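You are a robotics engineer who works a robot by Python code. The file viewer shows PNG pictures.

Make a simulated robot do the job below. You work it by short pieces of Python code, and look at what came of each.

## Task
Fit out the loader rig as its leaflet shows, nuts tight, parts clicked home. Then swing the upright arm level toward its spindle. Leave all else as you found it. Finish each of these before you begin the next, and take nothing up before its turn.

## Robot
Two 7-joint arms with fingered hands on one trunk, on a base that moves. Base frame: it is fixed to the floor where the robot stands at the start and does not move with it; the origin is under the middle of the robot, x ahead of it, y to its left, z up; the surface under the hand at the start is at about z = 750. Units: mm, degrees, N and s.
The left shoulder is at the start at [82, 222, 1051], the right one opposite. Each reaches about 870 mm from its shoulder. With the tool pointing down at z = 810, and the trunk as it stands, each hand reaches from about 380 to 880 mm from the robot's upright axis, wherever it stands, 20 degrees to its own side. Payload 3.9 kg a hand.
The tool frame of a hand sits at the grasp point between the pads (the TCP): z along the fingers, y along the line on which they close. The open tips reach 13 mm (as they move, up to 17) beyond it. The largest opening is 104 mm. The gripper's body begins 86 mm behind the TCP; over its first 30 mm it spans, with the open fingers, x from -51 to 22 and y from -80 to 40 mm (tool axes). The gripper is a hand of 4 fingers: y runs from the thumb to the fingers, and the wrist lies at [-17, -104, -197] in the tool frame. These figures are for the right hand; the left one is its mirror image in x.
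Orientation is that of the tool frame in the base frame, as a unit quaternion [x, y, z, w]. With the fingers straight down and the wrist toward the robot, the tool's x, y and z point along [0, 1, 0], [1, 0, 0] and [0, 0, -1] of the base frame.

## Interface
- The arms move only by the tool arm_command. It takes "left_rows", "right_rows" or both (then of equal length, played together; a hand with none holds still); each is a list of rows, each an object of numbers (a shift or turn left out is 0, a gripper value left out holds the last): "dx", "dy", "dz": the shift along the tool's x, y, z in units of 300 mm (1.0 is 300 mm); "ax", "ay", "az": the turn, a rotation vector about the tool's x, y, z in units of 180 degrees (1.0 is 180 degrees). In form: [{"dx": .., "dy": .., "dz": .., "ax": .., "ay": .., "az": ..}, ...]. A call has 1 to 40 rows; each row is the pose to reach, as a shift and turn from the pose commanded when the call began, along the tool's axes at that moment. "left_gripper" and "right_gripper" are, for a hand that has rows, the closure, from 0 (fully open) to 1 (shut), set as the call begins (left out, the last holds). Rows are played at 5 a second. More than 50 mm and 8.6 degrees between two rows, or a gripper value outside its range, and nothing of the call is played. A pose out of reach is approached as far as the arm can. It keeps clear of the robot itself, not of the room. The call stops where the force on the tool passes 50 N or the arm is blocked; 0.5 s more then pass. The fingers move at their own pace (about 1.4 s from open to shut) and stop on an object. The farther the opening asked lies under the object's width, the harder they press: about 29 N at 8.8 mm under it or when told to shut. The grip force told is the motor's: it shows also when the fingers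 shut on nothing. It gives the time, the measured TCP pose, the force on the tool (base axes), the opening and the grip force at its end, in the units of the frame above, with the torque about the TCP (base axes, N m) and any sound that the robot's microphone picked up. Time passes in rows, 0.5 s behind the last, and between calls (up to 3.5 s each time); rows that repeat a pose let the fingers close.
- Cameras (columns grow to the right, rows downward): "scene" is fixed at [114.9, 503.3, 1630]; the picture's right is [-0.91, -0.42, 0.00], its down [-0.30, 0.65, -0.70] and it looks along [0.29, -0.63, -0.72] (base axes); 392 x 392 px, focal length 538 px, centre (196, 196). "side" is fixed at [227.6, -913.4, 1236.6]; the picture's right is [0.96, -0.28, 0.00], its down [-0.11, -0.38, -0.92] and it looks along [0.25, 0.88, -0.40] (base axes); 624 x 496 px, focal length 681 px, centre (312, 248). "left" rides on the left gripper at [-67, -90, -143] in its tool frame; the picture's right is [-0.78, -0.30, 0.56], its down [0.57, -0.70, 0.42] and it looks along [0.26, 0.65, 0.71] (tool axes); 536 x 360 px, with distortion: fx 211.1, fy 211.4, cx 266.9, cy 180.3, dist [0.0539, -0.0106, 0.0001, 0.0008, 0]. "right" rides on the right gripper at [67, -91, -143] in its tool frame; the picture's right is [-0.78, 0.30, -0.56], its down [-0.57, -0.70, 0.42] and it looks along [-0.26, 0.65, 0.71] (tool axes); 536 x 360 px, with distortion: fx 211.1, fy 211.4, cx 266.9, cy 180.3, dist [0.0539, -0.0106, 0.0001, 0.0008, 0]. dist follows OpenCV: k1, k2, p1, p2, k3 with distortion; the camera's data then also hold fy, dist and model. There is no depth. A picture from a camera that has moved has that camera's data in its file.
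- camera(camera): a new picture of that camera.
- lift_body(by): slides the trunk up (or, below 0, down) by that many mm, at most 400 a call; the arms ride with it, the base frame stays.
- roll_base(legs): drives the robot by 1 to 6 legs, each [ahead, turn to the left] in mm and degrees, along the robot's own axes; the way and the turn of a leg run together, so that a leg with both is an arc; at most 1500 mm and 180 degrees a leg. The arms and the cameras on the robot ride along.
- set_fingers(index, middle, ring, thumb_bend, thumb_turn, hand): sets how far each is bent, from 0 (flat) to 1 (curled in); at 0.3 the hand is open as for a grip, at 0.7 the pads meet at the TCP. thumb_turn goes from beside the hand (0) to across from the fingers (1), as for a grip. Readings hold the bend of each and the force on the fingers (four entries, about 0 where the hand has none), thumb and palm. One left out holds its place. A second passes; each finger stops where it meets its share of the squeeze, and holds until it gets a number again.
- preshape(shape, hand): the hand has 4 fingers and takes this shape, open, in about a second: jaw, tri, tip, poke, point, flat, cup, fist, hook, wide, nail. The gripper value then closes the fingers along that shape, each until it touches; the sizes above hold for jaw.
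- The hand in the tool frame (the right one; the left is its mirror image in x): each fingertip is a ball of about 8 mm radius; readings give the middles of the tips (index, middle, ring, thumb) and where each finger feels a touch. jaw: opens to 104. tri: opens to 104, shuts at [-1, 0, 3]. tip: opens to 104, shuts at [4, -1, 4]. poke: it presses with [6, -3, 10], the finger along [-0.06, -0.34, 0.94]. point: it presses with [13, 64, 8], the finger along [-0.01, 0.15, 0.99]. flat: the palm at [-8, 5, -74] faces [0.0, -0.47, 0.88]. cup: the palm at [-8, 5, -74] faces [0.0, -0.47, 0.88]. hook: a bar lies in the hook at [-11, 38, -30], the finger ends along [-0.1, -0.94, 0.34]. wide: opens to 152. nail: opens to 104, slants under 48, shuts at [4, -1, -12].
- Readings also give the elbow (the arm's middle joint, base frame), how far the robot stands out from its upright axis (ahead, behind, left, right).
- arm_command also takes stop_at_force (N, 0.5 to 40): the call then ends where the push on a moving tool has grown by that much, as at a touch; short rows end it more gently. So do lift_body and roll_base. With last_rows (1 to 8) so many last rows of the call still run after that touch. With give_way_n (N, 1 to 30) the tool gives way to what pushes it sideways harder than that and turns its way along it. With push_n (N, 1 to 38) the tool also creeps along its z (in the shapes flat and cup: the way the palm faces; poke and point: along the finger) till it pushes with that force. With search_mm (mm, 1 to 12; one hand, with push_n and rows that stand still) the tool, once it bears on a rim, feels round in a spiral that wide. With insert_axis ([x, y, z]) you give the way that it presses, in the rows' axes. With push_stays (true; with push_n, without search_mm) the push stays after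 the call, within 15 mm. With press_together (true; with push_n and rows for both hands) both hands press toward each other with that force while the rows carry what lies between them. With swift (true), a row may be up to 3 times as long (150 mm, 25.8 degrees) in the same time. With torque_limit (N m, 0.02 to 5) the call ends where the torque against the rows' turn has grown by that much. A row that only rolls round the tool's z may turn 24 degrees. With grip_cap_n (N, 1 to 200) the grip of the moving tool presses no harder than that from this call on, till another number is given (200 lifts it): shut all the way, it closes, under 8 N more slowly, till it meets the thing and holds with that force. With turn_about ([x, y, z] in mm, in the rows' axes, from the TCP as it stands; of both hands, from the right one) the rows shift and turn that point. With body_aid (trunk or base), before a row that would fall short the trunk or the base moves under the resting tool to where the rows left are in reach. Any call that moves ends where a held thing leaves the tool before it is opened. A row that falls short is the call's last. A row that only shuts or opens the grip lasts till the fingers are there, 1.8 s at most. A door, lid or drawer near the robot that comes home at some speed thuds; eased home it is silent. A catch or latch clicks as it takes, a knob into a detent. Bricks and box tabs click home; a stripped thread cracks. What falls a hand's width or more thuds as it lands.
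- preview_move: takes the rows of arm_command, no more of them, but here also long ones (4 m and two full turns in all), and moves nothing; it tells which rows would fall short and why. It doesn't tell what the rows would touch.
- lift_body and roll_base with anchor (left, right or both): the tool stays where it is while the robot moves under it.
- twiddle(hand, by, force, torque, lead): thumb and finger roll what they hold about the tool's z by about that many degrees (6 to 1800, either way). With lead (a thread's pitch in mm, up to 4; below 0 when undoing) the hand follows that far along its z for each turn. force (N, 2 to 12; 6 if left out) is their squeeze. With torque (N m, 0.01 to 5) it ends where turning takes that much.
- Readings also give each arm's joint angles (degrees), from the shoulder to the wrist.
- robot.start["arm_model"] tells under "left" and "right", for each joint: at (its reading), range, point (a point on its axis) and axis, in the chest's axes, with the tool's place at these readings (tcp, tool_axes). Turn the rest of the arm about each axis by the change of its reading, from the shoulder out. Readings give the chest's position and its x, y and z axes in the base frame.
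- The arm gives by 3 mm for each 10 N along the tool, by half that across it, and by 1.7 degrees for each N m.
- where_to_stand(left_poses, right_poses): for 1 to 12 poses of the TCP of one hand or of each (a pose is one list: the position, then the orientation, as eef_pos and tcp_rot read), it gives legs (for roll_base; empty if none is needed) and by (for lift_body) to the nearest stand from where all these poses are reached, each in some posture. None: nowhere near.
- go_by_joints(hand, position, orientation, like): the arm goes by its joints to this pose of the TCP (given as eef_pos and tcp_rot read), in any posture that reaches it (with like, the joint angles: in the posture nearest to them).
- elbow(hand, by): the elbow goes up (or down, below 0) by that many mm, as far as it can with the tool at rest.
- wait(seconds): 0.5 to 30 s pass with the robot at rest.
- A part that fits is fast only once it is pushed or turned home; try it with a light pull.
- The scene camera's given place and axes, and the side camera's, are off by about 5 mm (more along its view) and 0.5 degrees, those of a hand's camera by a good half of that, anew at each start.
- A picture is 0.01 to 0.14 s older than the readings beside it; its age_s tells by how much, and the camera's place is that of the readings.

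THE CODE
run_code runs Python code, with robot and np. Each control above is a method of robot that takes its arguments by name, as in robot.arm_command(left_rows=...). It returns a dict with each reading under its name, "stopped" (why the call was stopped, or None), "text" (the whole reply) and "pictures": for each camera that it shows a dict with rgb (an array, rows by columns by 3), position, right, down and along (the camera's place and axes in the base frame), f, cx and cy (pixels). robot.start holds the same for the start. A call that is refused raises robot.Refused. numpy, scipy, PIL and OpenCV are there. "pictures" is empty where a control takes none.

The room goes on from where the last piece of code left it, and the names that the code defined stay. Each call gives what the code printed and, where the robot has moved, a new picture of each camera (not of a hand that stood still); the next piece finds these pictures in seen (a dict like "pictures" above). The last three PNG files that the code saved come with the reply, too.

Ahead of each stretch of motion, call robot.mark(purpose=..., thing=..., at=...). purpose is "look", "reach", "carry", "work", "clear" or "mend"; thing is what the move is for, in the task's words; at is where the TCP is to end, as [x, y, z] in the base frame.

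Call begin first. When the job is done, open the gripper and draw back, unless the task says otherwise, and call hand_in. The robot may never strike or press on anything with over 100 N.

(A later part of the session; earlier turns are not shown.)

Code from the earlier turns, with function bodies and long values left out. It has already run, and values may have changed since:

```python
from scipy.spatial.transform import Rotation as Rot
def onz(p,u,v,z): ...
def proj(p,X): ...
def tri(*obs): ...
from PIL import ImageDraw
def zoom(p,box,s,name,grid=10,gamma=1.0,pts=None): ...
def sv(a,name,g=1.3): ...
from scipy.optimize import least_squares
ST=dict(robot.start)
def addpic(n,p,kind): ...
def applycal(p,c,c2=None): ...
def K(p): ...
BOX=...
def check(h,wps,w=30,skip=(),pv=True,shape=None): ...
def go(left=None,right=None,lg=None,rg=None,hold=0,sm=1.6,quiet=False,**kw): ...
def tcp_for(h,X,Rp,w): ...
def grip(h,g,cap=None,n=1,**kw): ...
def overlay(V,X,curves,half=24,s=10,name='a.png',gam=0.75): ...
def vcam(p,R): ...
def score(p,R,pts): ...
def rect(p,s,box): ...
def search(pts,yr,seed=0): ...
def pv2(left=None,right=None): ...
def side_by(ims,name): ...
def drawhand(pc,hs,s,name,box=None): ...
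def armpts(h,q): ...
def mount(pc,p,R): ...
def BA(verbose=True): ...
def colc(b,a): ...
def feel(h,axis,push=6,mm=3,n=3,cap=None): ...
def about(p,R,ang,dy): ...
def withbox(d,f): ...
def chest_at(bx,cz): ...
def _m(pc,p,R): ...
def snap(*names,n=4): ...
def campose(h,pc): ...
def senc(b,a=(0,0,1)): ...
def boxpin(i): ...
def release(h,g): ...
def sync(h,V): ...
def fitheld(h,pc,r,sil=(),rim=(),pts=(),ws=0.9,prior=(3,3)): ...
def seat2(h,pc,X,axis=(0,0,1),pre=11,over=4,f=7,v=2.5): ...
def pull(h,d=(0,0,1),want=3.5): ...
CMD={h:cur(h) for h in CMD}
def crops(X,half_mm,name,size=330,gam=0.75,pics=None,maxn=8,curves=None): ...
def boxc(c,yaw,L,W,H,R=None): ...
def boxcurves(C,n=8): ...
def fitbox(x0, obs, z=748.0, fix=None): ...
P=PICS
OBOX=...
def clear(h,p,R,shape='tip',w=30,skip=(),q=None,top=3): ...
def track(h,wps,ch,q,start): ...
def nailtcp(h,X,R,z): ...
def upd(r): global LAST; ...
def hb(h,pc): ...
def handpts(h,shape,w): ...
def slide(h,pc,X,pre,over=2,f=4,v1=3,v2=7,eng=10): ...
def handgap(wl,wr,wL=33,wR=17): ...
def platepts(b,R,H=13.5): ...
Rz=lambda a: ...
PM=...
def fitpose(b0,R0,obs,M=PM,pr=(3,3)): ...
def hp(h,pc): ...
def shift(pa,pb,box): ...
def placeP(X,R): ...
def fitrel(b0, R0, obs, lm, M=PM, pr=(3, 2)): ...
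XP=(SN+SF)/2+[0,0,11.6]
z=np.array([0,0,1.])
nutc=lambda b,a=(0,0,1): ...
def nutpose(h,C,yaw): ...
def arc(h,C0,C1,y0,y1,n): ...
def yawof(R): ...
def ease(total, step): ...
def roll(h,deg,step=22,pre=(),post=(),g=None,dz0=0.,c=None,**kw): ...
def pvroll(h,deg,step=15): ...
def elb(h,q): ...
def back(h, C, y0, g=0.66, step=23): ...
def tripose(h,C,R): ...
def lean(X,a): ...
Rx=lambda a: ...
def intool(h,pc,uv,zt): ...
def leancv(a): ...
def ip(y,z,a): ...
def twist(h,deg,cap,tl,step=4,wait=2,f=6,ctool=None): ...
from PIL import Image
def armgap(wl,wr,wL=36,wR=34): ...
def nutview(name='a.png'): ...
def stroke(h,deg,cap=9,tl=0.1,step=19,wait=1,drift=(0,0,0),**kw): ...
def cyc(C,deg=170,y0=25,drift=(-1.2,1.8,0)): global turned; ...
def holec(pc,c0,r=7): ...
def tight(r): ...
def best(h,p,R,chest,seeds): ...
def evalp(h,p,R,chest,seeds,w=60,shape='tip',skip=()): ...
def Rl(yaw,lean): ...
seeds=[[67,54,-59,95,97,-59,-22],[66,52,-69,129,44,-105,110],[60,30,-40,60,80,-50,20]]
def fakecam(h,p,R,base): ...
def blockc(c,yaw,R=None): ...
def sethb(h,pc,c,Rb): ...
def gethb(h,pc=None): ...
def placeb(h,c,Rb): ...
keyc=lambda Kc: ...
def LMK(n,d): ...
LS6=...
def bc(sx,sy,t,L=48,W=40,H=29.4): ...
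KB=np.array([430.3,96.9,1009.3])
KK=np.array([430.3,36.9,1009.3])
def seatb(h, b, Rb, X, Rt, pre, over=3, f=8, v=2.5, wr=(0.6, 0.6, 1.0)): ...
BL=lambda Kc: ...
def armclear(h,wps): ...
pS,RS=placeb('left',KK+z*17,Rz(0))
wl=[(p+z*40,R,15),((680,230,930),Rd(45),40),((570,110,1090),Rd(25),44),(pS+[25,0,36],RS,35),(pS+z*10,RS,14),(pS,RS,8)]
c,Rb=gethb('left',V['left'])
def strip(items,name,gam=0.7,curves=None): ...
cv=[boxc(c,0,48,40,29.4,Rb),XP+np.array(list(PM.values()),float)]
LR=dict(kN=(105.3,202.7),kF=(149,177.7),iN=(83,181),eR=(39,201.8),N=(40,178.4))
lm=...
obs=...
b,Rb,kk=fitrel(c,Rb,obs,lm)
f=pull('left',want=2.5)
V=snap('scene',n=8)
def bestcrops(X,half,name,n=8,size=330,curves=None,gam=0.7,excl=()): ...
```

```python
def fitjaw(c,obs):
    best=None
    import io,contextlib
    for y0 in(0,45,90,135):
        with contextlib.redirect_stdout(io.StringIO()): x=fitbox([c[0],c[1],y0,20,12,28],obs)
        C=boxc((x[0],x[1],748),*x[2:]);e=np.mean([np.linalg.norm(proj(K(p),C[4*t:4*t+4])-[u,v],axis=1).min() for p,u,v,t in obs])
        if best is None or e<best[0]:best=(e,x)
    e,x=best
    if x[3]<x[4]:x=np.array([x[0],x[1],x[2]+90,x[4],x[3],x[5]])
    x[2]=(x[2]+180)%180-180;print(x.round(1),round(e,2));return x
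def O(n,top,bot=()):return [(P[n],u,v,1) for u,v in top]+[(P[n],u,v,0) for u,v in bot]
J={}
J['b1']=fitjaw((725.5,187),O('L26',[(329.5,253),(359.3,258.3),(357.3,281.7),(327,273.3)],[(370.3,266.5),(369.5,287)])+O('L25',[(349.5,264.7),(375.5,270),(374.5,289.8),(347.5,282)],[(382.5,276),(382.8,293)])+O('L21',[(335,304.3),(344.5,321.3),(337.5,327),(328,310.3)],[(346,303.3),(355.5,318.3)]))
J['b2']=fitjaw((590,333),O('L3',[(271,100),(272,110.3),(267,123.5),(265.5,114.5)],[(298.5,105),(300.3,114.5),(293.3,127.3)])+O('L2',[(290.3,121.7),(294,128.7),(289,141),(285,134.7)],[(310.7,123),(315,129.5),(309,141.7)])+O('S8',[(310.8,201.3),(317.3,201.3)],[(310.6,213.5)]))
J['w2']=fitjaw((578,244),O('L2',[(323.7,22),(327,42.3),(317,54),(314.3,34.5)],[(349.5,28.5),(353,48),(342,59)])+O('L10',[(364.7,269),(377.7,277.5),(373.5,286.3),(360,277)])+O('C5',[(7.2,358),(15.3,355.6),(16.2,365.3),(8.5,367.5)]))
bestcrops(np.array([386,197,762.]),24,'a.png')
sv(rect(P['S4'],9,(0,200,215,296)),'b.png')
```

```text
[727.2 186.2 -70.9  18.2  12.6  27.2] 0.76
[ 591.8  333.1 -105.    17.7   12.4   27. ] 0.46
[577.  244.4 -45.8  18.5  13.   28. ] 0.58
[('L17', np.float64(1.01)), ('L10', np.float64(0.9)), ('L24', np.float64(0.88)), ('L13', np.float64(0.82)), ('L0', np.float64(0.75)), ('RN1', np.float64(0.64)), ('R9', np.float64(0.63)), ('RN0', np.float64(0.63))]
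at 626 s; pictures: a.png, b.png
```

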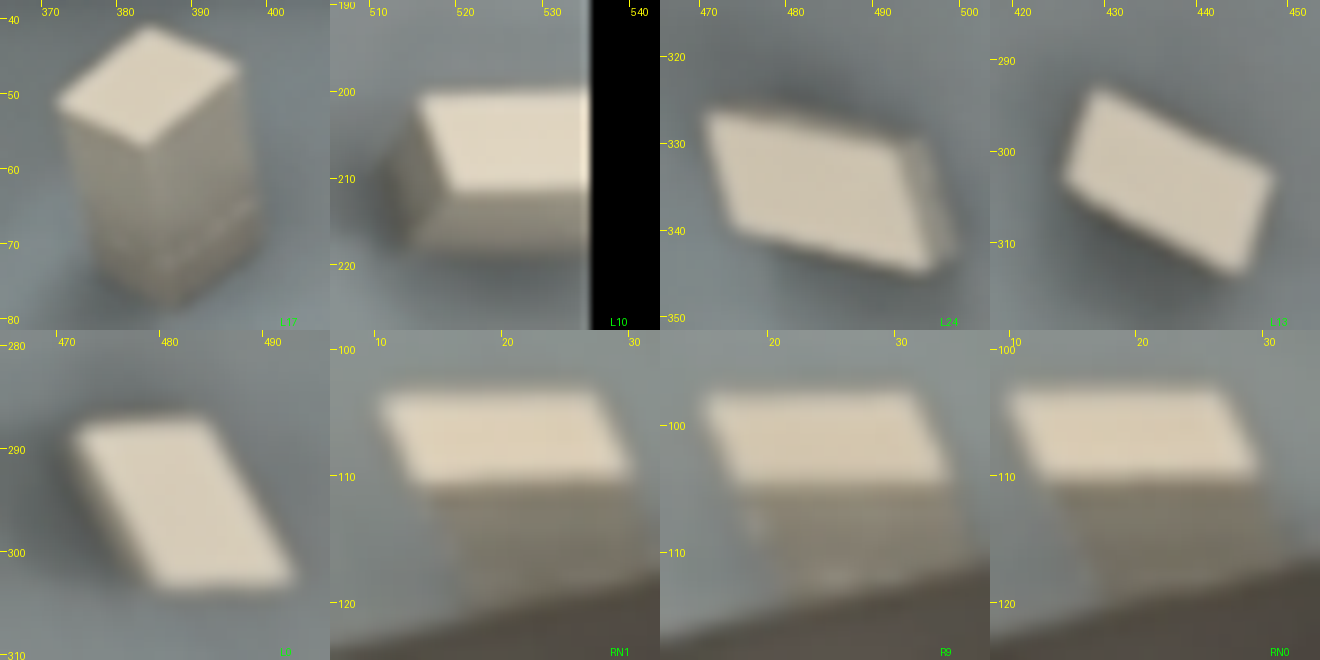

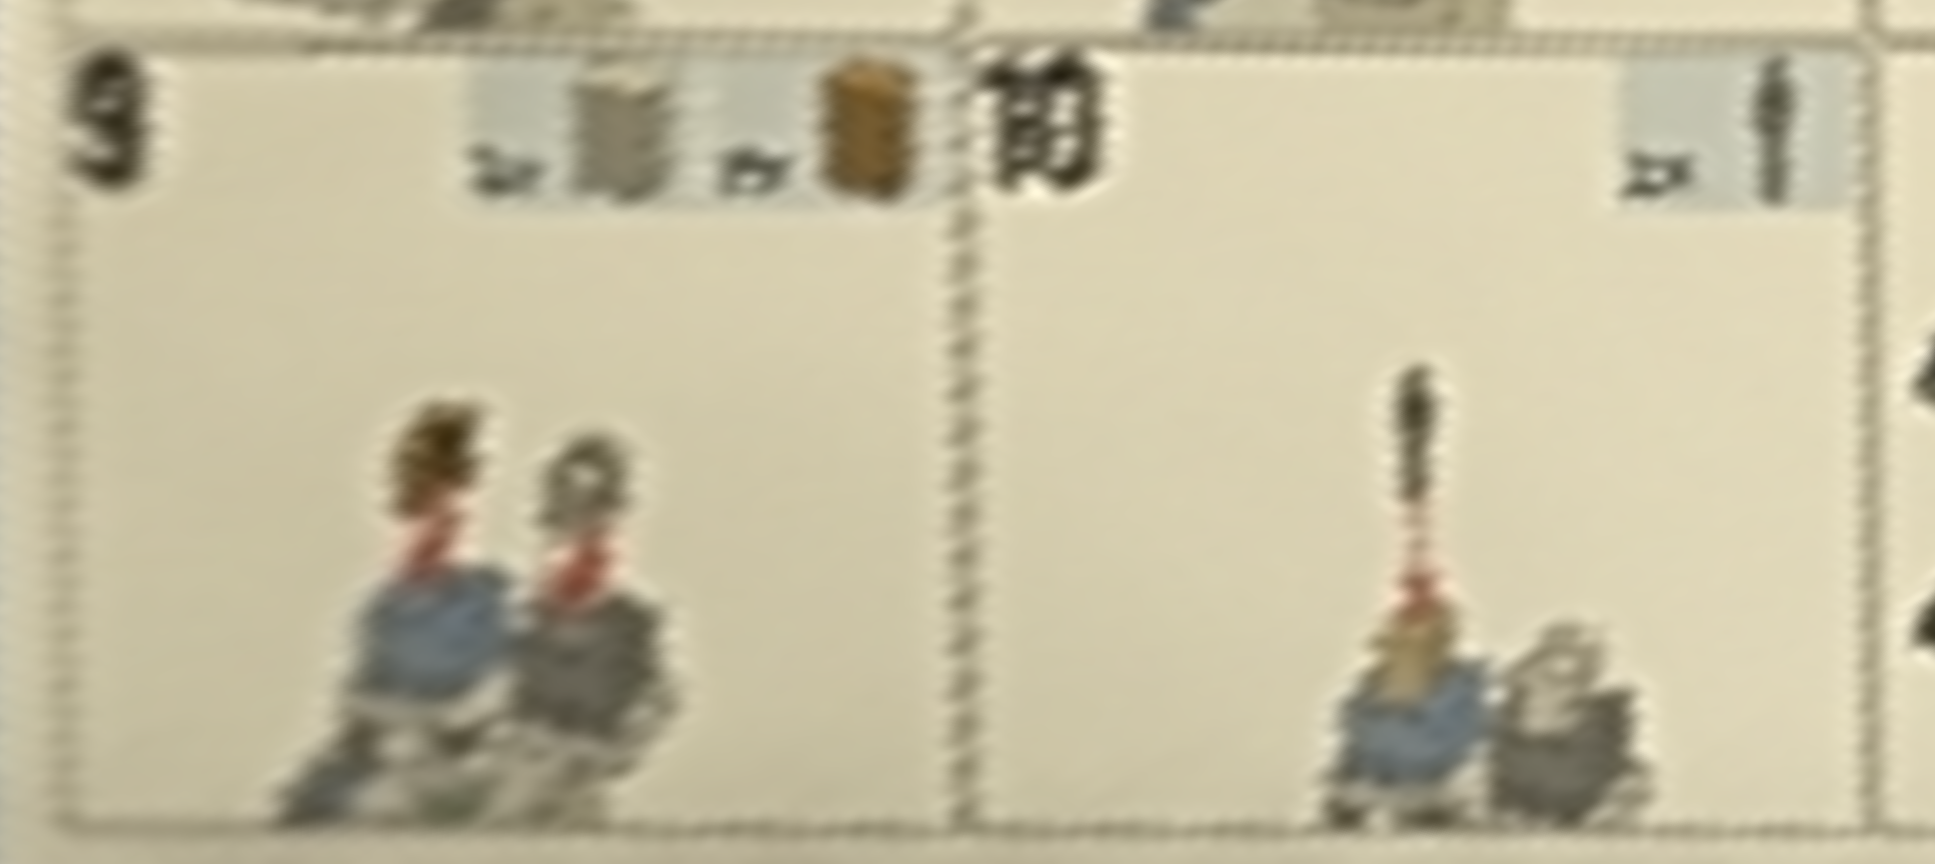

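```python
J['w1']=fitjaw((386,197),O('L17',[(384.3,40.7),(397,46.8),(383.7,57),(371.7,51)],[(399.5,70),(387,79.5)])+O('L24',[(470.5,326.5),(492.5,330.7),(497.2,345),(474,340)])+O('L13',[(429,292.8),(448.8,302.3),(445,314),(425.3,303.3)])+O('RN1',[(10.3,103.7),(27.3,103.3),(30.5,110.2),(13.3,110.6)]))
ZB=1009.3+29.4
JT={'b1':np.array([441.3,96.9,ZB]),'b2':np.array([419.3,96.9,ZB]),'w2':np.array([441.3,36.9,ZB]),'w1':np.array([419.3,36.9,ZB])}
ch=np.array(ST['chest position'])
for n,lns in(('b1',(14,18,22)),('b2',(0,8)),('w2',(0,)),('w1',(0,))):
    x=J[n]
    for ln in lns:
        p,R=tcp_for('left',(x[0],x[1],769),Rl(x[2],ln),18);p2,R2=tcp_for('left',JT[n]+z*21,Rl(-90,ln),18)
        print(n,ln,round(yawof(R)),evalp('left',p,R,ch,seeds),evalp('left',p2,R2,ch,seeds)[::3],clear('left',p,R,'tip',32,('table','white2','brass1'),None,2))
```

```text
[386.8 197.7 -18.   18.3  13.2  28. ] 1.15
b1 14 -59 (52, 88, 's4', [62, 39, -56, 54, 92, -44, -49]) (14, [53, 72, -22, 130, 100, -71, -13]) [(105.5, 'side', [-60, -100, -160]), (115.8, 's4', [-60, -100, -160])]
b1 18 -60 (59, 78, 'side', [59, 41, -55, 61, 86, -40, -45]) (11, [49, 71, -18, 133, 96, -71, -13]) [(97.6, 'side', [-60, -100, -160]), (108.9, 's4', [-60, -100, -160])]
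b1 22 -60 (64, 67, 'side', [58, 44, -59, 66, 82, -35, -41]) (8, [53, 81, -25, 136, 98, -59, -14]) [(91.2, 'side', [-60, -100, -160]), (103.6, 's4', [-60, -100, -160])]
b2 0 -92 (26, 170, 'table', [58, 48, -44, 43, 108, -89, -92]) (20, [63, 76, -31, 124, 116, -73, -11]) [(157.5, 'plate', [-13, 39, -42]), (178.4, 'side', [-13, 26, -74])]
b2 8 -93 (36, 136, 'table', [63, 57, -89, 38, -28, 75, 59]) (14, [58, 78, -26, 130, 110, -69, -12]) [(156.8, 'plate', [-13, 39, -42]), (176.2, 'side', [-13, 26, -74])]
w2 0 -33 (42, 81, 'side', [31, 63, -41, 102, 65, -47, 5]) (25, [74, 67, -43, 119, 110, -70, -6]) [(67.6, 'side', [-67, -91, -143]), (76.4, 's4', [-67, -91, -143])]
w1 0 -5 (2, 85, 'side', [-1, 72, -38, 142, 12, -63, 67]) (20, [71, 67, -39, 124, 109, -71, -3]) [(30.6, 'side', [0, -29, -130]), (37.9, 'plate', [-7, 24, 4])]
at 626 s; pictures: none, as the robot has not moved
```

```python
JD=(18.2,12.6,27.3)
def jawpose(n,ln,zz=769.5,dyaw=2.5,x=None):
    x=J[n] if x is None else x
    return tcp_for('left',(x[0],x[1],zz),Rl(x[2]+dyaw,ln),18)
for n,nm in(('b1','brass1'),('b2','brass2'),('w2','white2'),('w1','white1')):
    BOX.pop(nm,None);OBOX[n]=(np.array([J[n][0],J[n][1],761.7]),Rz(J[n][2]),np.array(JD)/2)
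pG,RG=jawpose('b1',12);p,R=CMD['left']
wl=[(p+z*36,R,14),((560,120,1085),Rl(-25,5),40),((690,185,920),RG,44),(pG+[-5,0,70],RG,35),(pG+z*30,RG,15)]
check('left',wl+[(pG,RG,6)],w=62,pv=False,skip=('b1','UNon'));print(min(armclear('left',wl+[(pG,RG,6)])));assert pv2(left=wl+[(pG,RG,6)])
robot.mark(purpose='reach',thing='brass jaw',at=[float(x) for x in pG])
r=go(left=wl)
V=snap('side','left','right','scene',n=6);addpic('L28',V['left'],'left');addpic('S9',V['side'],'side');addpic('R18',V['right'],'right');addpic('C6',V['scene'],'scene')
def jawview(pc,x,name='a.png',s=16,half=30):
    C=boxc((x[0],x[1],748),x[2],*JD);u,v=proj(K(pc),C.mean(0));strip([(pc,(int(u-half),int(v-half),int(u+half),int(v+half)),s)],name,0.6,[C]);print(proj(K(pc),C).round(1).tolist())
jawview(V['left'],J['b1'])
KEYS=[np.array([430.3+sx*11,yy,1045.3]) for sx in(-1,1) for yy in(96.9,36.9)]+[np.array([430.3,yy+sy*6.8,1044.3]) for sy in(-1,1) for yy in(96.9,36.9)]
strip([(P['R18'],(35,112,150,205),10),(P['S9'],(232,84,290,132),12)],'b.png',0.6,[np.array(KEYS),boxc(KB,0,48,40,29.4),boxc(KK,0,48,40,29.4)])
```

```text
left 25 rows; q end [ 62.  38. -55.  53.  90. -45. -45.] err 0.0 min margin 8 [(9.6, 'UNk', 0, [12, 8, -22]), (11.2, 'LOADk', 0, [38, 8, -22]), (12.1, 'table', 24, [0, -39, 2]), (12.5, 'studF', 0, [-7, 39, 4])]
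(86, 's4')
every row is in reach
left p [730.2 188.9 802.9] z [ 0.209  0.043 -0.977] y [ 0.549 -0.832  0.081] F [0.2, -0.3, -0.4] M [-0.01, 0.0, -0.02] w 62.1 gf 0.1 stopped None
   err [-0.   1.4 -1. ] [ 0.38 -0.02 -0.03] q [65.1, 42.1, -60.6, 57.7, 93.7, -44.3, -41.8]
  > left joints allow a turn about the tool's z of: [10.0, -10.0]
[[316.9, 237.3], [313.1, 219.9], [303.4, 224.1], [306.6, 241.2], [299.0, 231.1], [295.9, 212.7], [286.1, 217.5], [288.5, 235.5]]
at 631 s; pictures: scene, left, side, a.png, b.png
```

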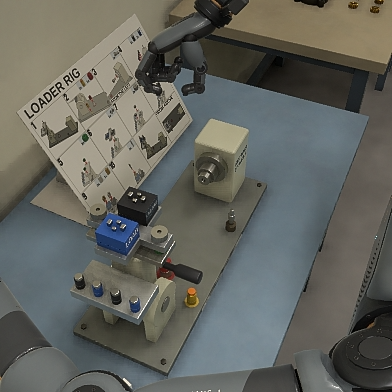

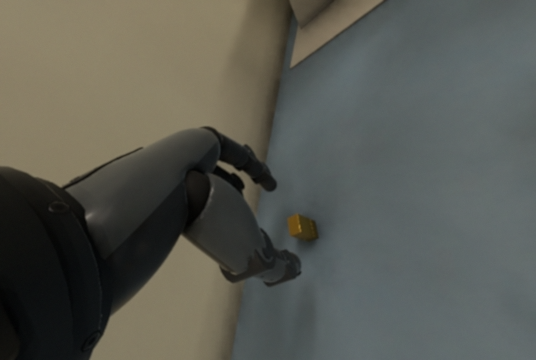

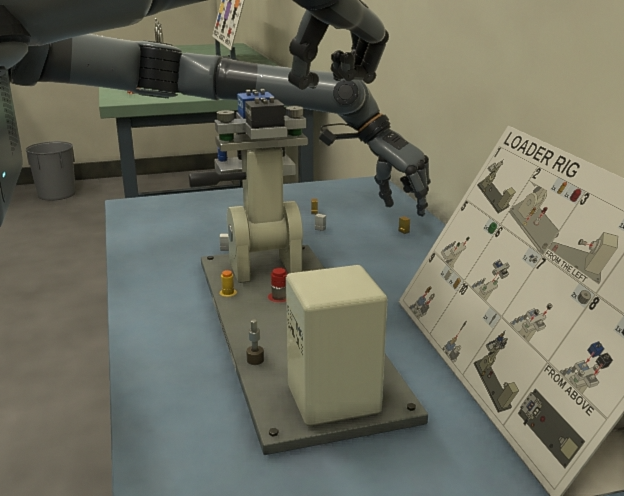

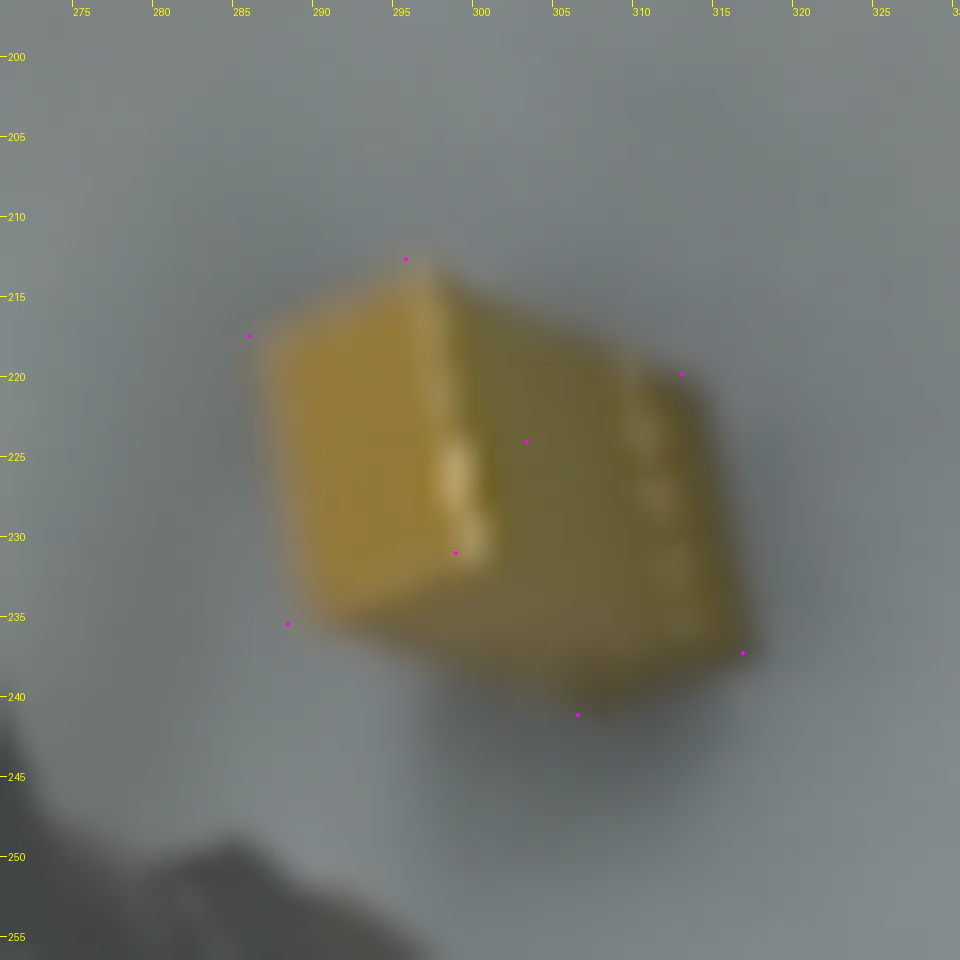

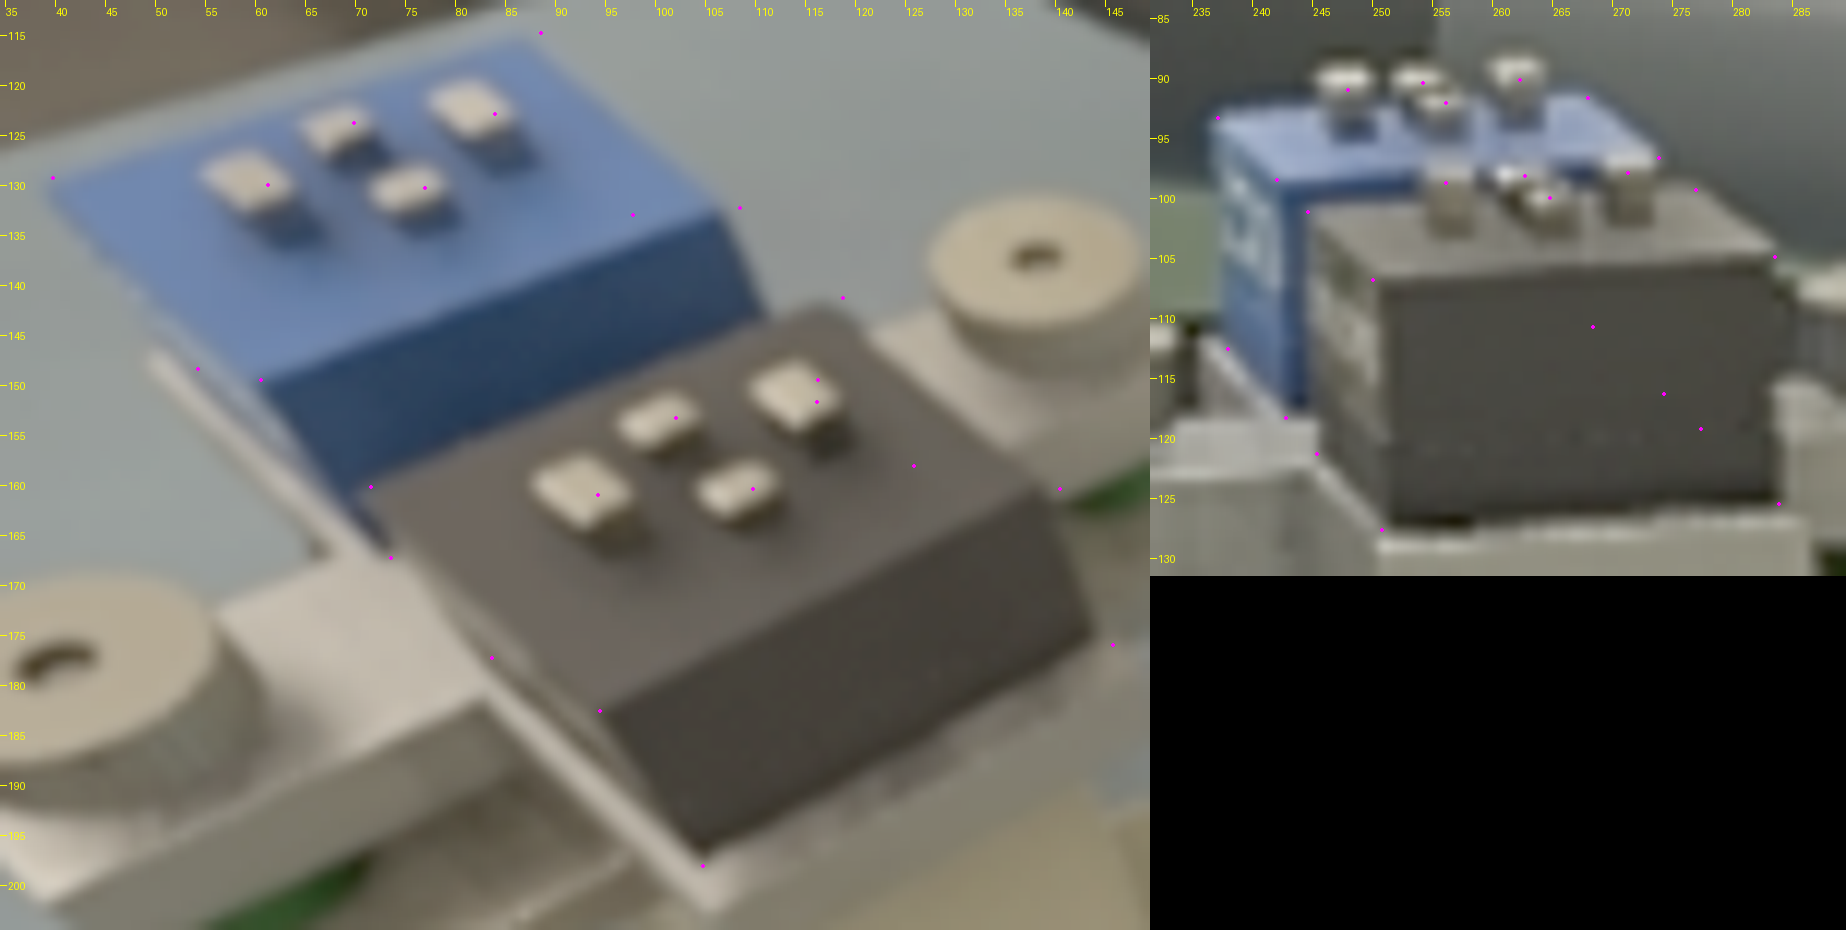

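```python
def calpic(n,lm):
    k0=K(P[n]);sg=np.array([.8,.8,.8,.15,.15,.15] if P[n]['kind'] in('left','right') else [.2,.2,.2,.02,.02,.02])
    s=least_squares(lambda x:np.r_[np.concatenate([(proj(applycal(k0,x),np.array(X,float))-uv)/0.4 for _,X,uv in lm]),x/sg],np.zeros(6),loss='soft_l1',f_scale=1.5);return applycal(k0,s.x)
kR=calpic('R18',LMK('R18',dict(kN=(105.3,202.7),iN=(83,181.3),bN=(49,147.3),N=(40,178.4),F=(138.2,137.5))));kS=calpic('S9',LMK('S9',LS6))
KR={'b2':(59.4,129.8),'b1':(81.7,122.4),'w1':(92.7,160.6),'w2':(114,151.1)};KS={'b2':(247.7,89.9),'b1':(262.1,89.1),'w1':(256.3,97.7),'w2':(271.3,96.8)}
for n in KR:print(n,tri((kR,*KR[n]),(kS,*KS[n])),onz(kR,*KR[n],1046.7).round(1),onz(kS,*KS[n],1046.7).round(1))
x=fitbox([*J['b1'][:3],*JD],O('L28',[(297,212.7),(286.8,218),(300.5,231.8),(290,236)],[(314.5,220.3),(318.3,238),(308,241.5)]),fix=JD)
def pickjaw(n,x,ln,pc,cap=12,zz=769.5):
    pG,RG=jawpose(n,ln,zz,x=x);pm,Rm=campose('left',pc);d=pG-pm;p,R=CMD['left'];R2=RG*Rm.inv()*R;print('d',d.round(1))
    assert np.hypot(*d[:2])<6
    r=go(left=[(p+[d[0],d[1],-10],R2,8),(p+d,R2,7)],sm=1.0,lg=0.68)
    grip('left',1.0,cap=cap,n=2);print(ST['left_touch'])
pickjaw('b1',x,12,P['L28'])
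V=snap('left',n=6);addpic('L29',V['left'],'left');jawview(V['left'],x)
```

```text
b2 (array([ 418.7,   95.8, 1047.3]), [0.1, 0.1]) [ 418.7   96.7 1046.7] [ 419.5   98.8 1046.7]
b1 (array([ 440.7,   96.6, 1047.2]), [0.4, 0.4]) [ 440.4   97.3 1046.7] [ 441.6   99.2 1046.7]
w1 (array([ 419.2,   36.5, 1047.1]), [0.3, 0.3]) [ 419.    37.  1046.7] [ 419.9   38.3 1046.7]
w2 (array([ 441. ,   37.3, 1047. ]), [0.5, 0.5]) [ 440.5   37.6 1046.7] [ 441.9   38.8 1046.7]
[725.6 186.7 -70.6  18.2  12.6  27.3] res [ 0.1  0.3  0.4 -0.1 -0.1 -0.3 -0.2  0.1 -0.1 -0.   0.1 -0.2 -0.   0.2  0.   0.   0. ]
d [ -0.1  -0.6 -30.6]
left p [729.4 186.3 773.8] z [ 0.212  0.034 -0.977] y [ 0.552 -0.829  0.091] F [-0.3, 0.7, 0.3] M [-0.03, 0.0, -0.01] w 32.0 gf 0.1 stopped None
   err [-0.7 -1.2  0.9] [-0.06 -0.22 -0.02] q [64.4, 39.7, -62.2, 53.8, 96.3, -41.6, -45.5]
  > left joints allow a turn about the tool's z of: [10.0, -10.0]
left p [729.6 186.3 773.4] z [ 0.212  0.034 -0.977] y [ 0.552 -0.829  0.091] F [-0.2, 0.4, 0.2] M [-0.01, 0.0, -0.04] w 13.9 gf 11.7 stopped None
   tips [[-7.9, 13.1, 4.1], [10.5, -2.7, -53.3], [30.2, -7.4, -62.6], [2.6, -15.6, 2.1]] ff [10.8, 0.0, 0.1, 0.0, 10.9, 0.0]
  > left joints allow a turn about the tool's z of: [10.0, -10.0]
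[[-6.2, 8.6, 4.1], None, None, [-0.4, -8.8, 3.1]]
[[297.9, 232.0], [294.8, 213.3], [284.8, 218.2], [287.2, 236.5], [276.1, 224.4], [274.1, 204.5], [264.1, 210.2], [265.4, 229.6]]
at 634 s; pictures: scene, left, side, a.png
```

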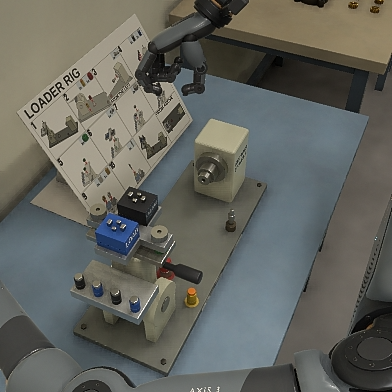

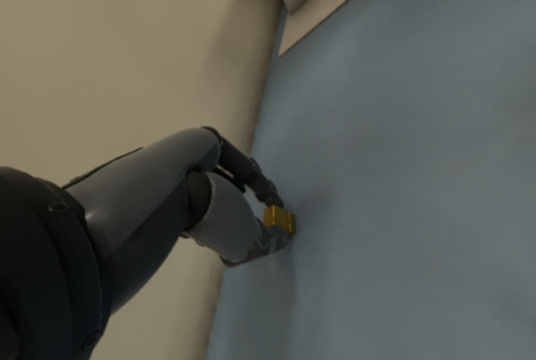

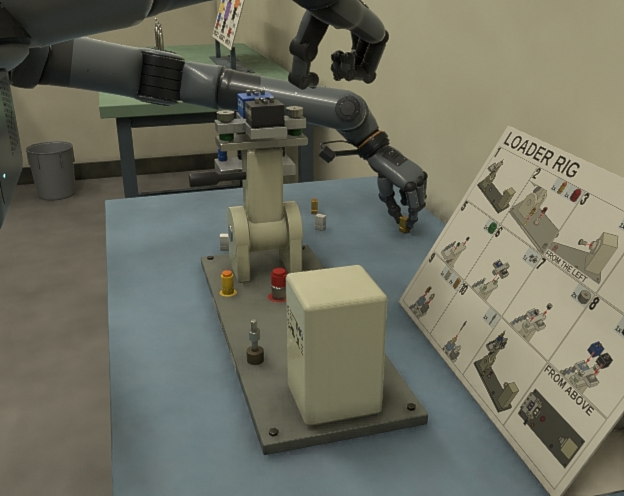

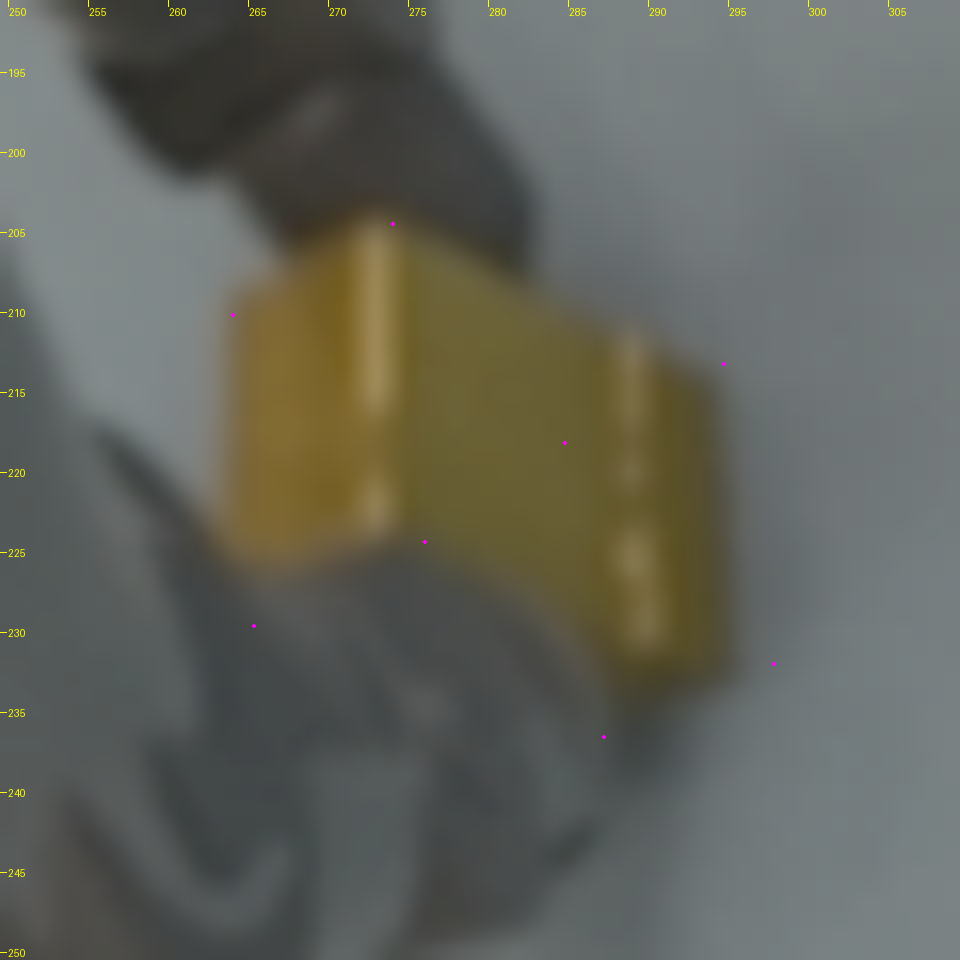

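```python
def jc(sx,sy,t):return np.array([sx*JD[0]/2,sy*JD[1]/2,t*JD[2]])
def fitjawheld(pc,x,top,bot,pr=(2,4)):
    C=boxc((x[0],x[1],748),x[2],*JD);M=boxc((0,0,0),0,*JD);pp=proj(K(pc),C);obs=[]
    for t,L in((1,top),(0,bot)):
        for uv in L:
            i=4*t+np.linalg.norm(pp[4*t:4*t+4]-uv,axis=1).argmin();obs.append((pc,M[i],uv))
    b0=np.array([x[0],x[1],748.]);R0=Rz(x[2])
    def F(y):
        b=b0+y[:3];R=Rot.from_rotvec(np.radians(y[3:]))*R0
        return np.r_[np.concatenate([(proj(K(pc),b+R.apply(m))-uv)/0.4 for _,m,uv in obs]),y[:3]/[3,3,0.7],y[3:]/[2.5,2.5,12]]
    s=least_squares(F,np.zeros(6),loss='soft_l1',f_scale=1.5);y=s.x;b=b0+y[:3];R=Rot.from_rotvec(np.radians(y[3:]))*R0
    print('moved',y.round(1),'res',(s.fun[:-6]*0.4).round(1));sethb('left',pc,b,R);return b,R
b,Rb=fitjawheld(P['L29'],x,[(273.3,203.7),(263.7,209),(273.7,224.5)],[(294.3,213.3),(295.7,233)])
JT={'b1':np.array([441.1,96.8,ZB]),'b2':np.array([419.1,96.8,ZB]),'w2':np.array([441.2,36.9,ZB]),'w1':np.array([419.2,36.9,ZB])}
pS,RS=placeb('left',JT['b1']+z*17,Rz(-90));p,R=CMD['left'];print(pS,yawof(RS),RS.apply(z))
wl=[(p+z*25,R,14),((680,170,930),R,44),((570,125,1095),RS,44),(pS+[18,3,28],RS,35),(pS+z*9,RS,14),(pS,RS,8)]
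check('left',wl+[(pS-z*17,RS,5)],w=30,pv=False,skip=('b1','table'));print(armgap(wl,[CMD['right']],18,31).min(),min(armclear('left',wl)));assert pv2(left=wl+[(pS-z*20,RS,5)])
robot.mark(purpose='carry',thing='brass jaw',at=[float(v) for v in pS-z*17])
r=go(left=wl);print(ST['left_touch'],ST['left_fingertips'])
def look3(tag,X):
    global V,c,Rb
    V=snap('side','left','right',n=8)
    for k_,n_ in(('left','L'),('right','R'),('side','S')):addpic(n_+tag,V[k_],k_)
    c,Rb=gethb('left',V['left']);print(c.round(1),Rb.as_euler('xyz',degrees=True).round(1));C=boxc(c,0,*JD,Rb);KT=np.array([v+z*8.3 for v in JT.values()])
    it=[]
    for k_,hf,s in(('left',32,14),('right',32,14),('side',22,20)):
        u,v=proj(K(V[k_]),X+z*(18 if k_=='left' else 22));it.append((V[k_],(int(u-hf),int(v-hf),int(u+hf),int(v+hf)),s));print(k_,proj(K(V[k_]),C).round(1).tolist(),proj(K(V[k_]),KT).round(1).tolist())
    for i,nm in zip(it,'abc'):strip([i],nm+'.png',0.6,[C,KT])
look3('30',JT['b1'])
```

```text
moved [ 1.3 -0.1  0.2  1.1  0.8 -4.8] res [ 0.1  0.5 -0.2 -0.2 -0.  -0.1  0.   0.2  0.  -0.4]
[ 442.96288842   97.80678635 1081.27812048] -70.93642850865663 [ 0.22078376 -0.04203655 -0.97441647]
left 21 rows; q end [ 59.  82. -30. 133. 102. -61.  -5.] err 0.0 min margin 11 [(9.1, 'LOADk', 20, [0, -23, 2]), (10.8, 'LOADon', 20, [0, -23, 2]), (19.2, 'UNon', 20, [-7, 23, 4]), (33.2, 'UNk', 16, [-7, 23, 4])]
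188.0 (89, 's4')
every row is in reach
left p [ 442.2   97.2 1081.2] z [ 0.216 -0.04  -0.976] y [ 0.321 -0.941  0.109] F [-0.3, 0.6, -0.3] M [0.0, 0.01, 0.06] w 14.3 gf 11.8 stopped None
   err [-0.8 -0.6 -0.1] [ 0.2   0.25 -0.24] q [76.7, 88.4, -46.2, 131.9, 110.2, -56.0, -7.2]
  > left joints allow a turn about the tool's z of: [180.0, -160.0]
[[-6.5, 8.5, 3.9], None, None, [-1.1, -9.1, 3.1]] [[-7.9, 13.1, 4.1], [11.1, -2.0, -57.4], [30.3, -3.9, -63.9], [1.1, -15.5, 2.1]]
[ 440.4   96.5 1056.4] [ -0.1   0.3 -90.2]
left [[295.8, 232.6], [294.4, 213.5], [284.4, 217.4], [285.2, 236.0], [273.7, 224.4], [273.4, 204.2], [263.5, 208.8], [263.2, 228.5]] [[295.8, 227.8], [315.0, 221.3], [291.7, 175.8], [307.7, 167.1]]
right [[67.5, 112.9], [77.2, 121.7], [90.0, 117.8], [80.5, 109.3], [54.1, 90.1], [64.5, 99.5], [79.1, 96.0], [68.7, 87.0]] [[83.1, 121.7], [60.2, 128.8], [115.5, 150.6], [93.5, 159.9]]
side [[256.2, 82.0], [258.7, 84.2], [267.0, 83.8], [264.4, 81.6], [255.7, 63.4], [258.2, 65.3], [266.6, 65.0], [264.0, 63.1]] [[262.2, 89.1], [247.8, 89.8], [271.2, 96.8], [256.1, 97.6]]
at 638 s; pictures: scene, left, side, a.png, b.png, c.png
```

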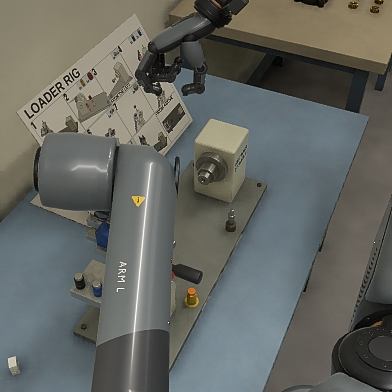

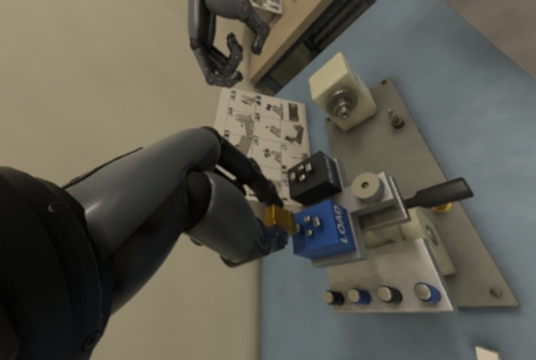

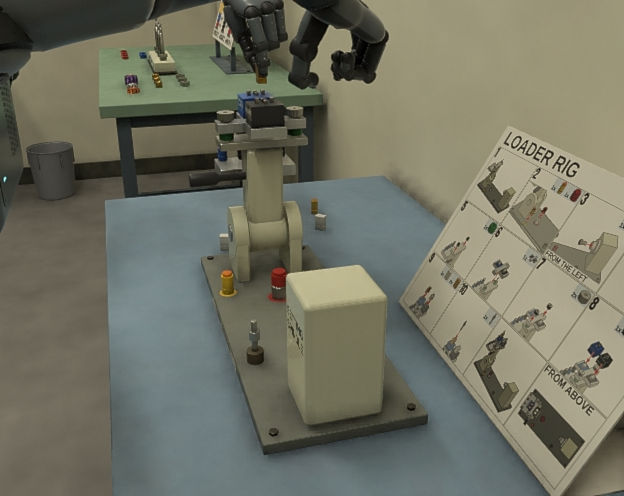

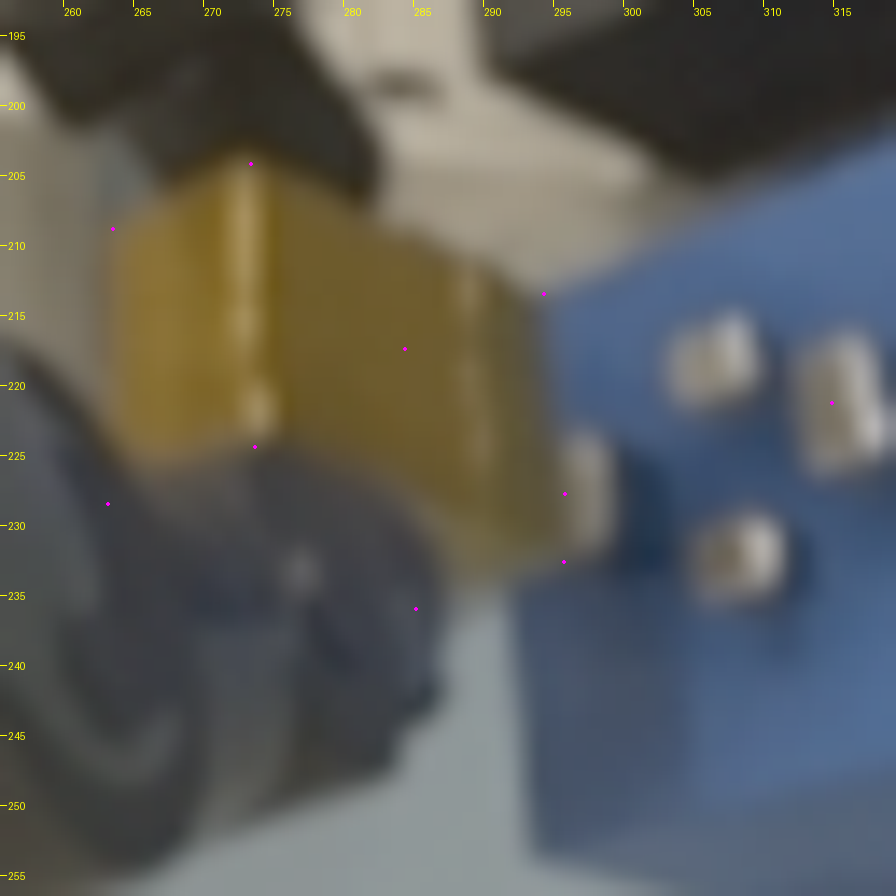

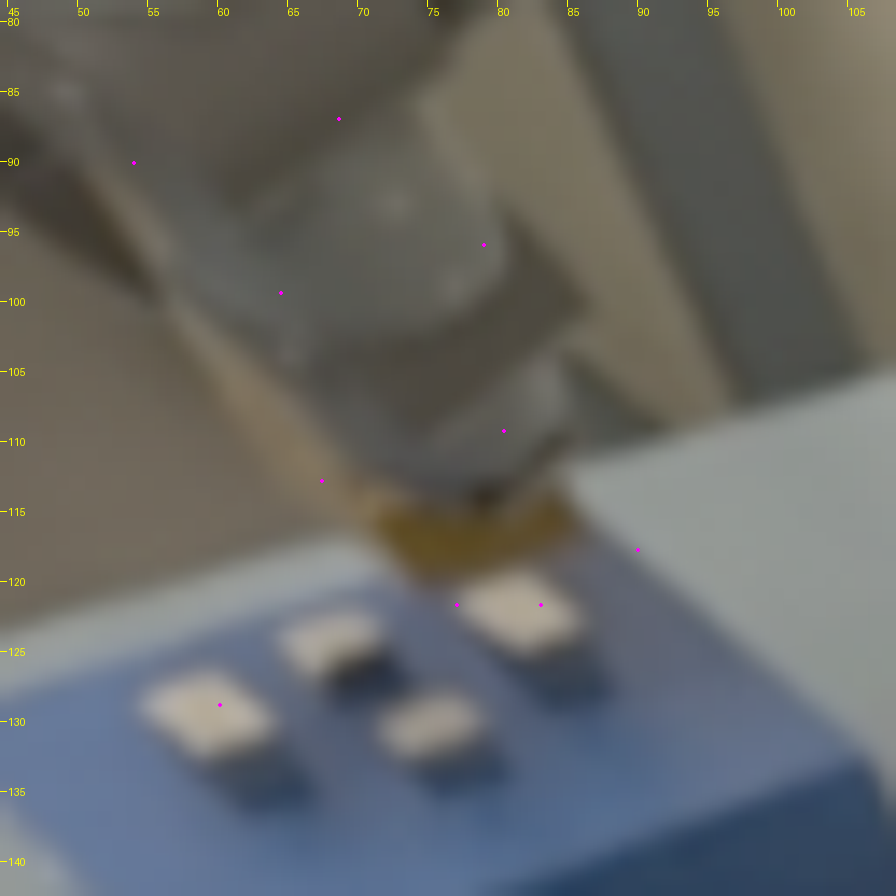

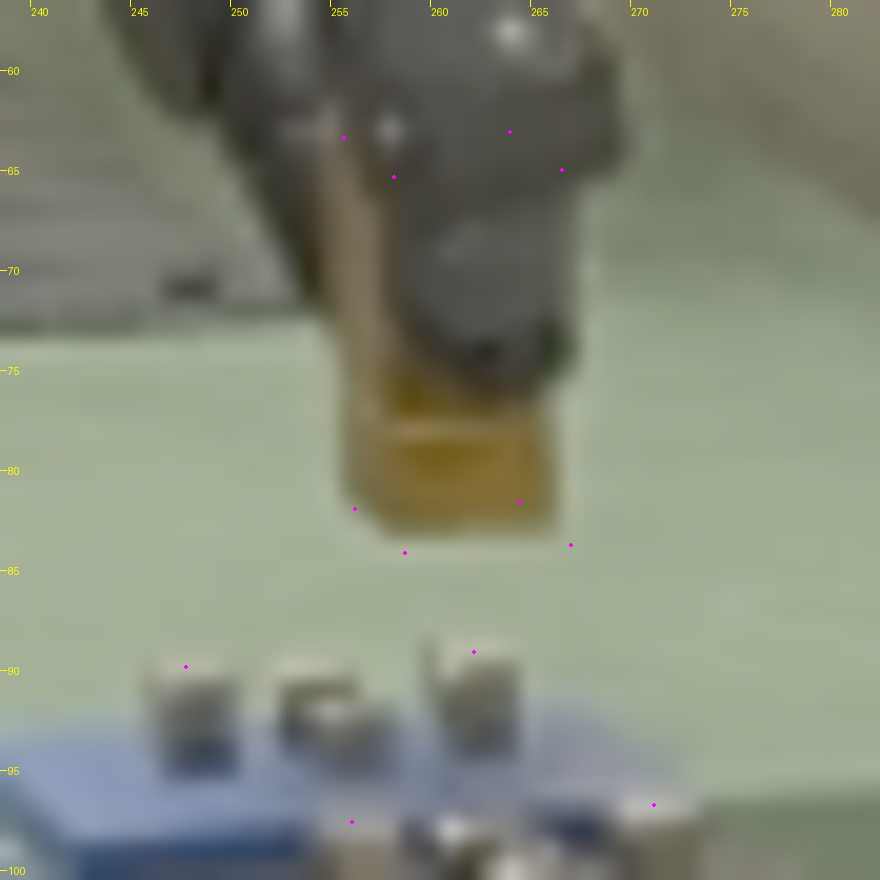

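```python
MJ=boxc((0,0,0),0,*JD)
def fitj(tag,L,R,S,kL,kR,kS,extra=()):
    obs=[(n+tag,MJ[i],uv) for n,d in(('L',L),('R',R),('S',S)) for i,uv in d.items()]
    lm=[(n+tag,JT[k]+z*8.3,uv) for n,d in(('L',kL),('R',kR),('S',kS)) for k,uv in d.items()]+list(extra)
    return fitrel(c,Rb,obs,lm,pr=(3,3))
b,Rj,kk=fitj('30',{4:(273.7,224.4),5:(273.3,203.5),6:(263.3,208.7),1:(294.3,213.7),0:(296,232.9)},{1:(74.5,120.8),2:(87,116.7),0:(65.3,112.7)},{0:(255.6,81.3),1:(257.9,83.4),2:(266.4,83.1),4:(254.5,62.7)},
  {'b1':(296.3,227.8),'b2':(315.6,221.4)},KR,KS)
print((b-JT['b1']).round(2))
```

```text
b [ 439.72   97.14 1057.81] rpy [  0.8    0.16 -89.87] sd [0.24 0.33 0.26 0.66 0.72 0.85]
res [[0.2, 0.0], [0.2, 0.5], [0.0, -0.0], [-0.0, -0.2], [-0.2, -0.1], [0.0, 0.3], [0.4, 0.4], [-0.6, -0.3], [-0.0, -0.1], [0.2, -0.1], [0.0, -0.3], [0.3, -0.1], [-0.1, 0.0], [-0.2, -0.1], [-0.3, -0.3], [0.4, -0.1], [-0.3, -0.1], [0.6, 0.1], [0.0, 0.1], [0.0, 0.1], [-0.3, 0.0], [-0.2, 0.1]]
[-1.38  0.34 19.11]
at 638 s; pictures: none, as the robot has not moved
```

```python
robot.mark(purpose='work',thing='brass jaw',at=[443,97,1063])
r=seatb('left',b,Rj,JT['b1'],Rz(-90),11,over=4.5,f=7,v=2.2)
def jawcheck(n):
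    global V
    V=snap('side','left','right',n=6);overlay(V,JT[n]+z*12,boxcurves(boxc(JT[n],-90,*JD),4),half=18,s=16,gam=0.6)
jawcheck('b1')
```

```text
shift [  1.4  -0.3 -19.1] turn [-0.1  0.5 -0.1]
  > left joints allow a turn about the tool's z of: [180.0, -30.0]
  > heard: snap
  > stopped in row 11 (left hand): the force on the tool changed by as much as was asked; the commanded pose now lies on the row's line, as far along as the tool got
left p [ 444.7   98.  1064.1] z [ 0.217 -0.043 -0.975] y [ 0.323 -0.94   0.114] F [0.5, 0.9, 1.8] M [-0.02, 0.03, -0.01] w 14.9 gf 12.3 stopped stopped in row 11 (left hand): the force on the tool changed by as much as was asked; the commanded pose now lies on the row's line, as far along as the tool got
down to [0.4 0.7 2. ] [[-6.0, 8.8, 3.6], None, None, [-0.7, -9.3, 2.1]] snap
at 641 s; pictures: scene, left, side, a.png
```

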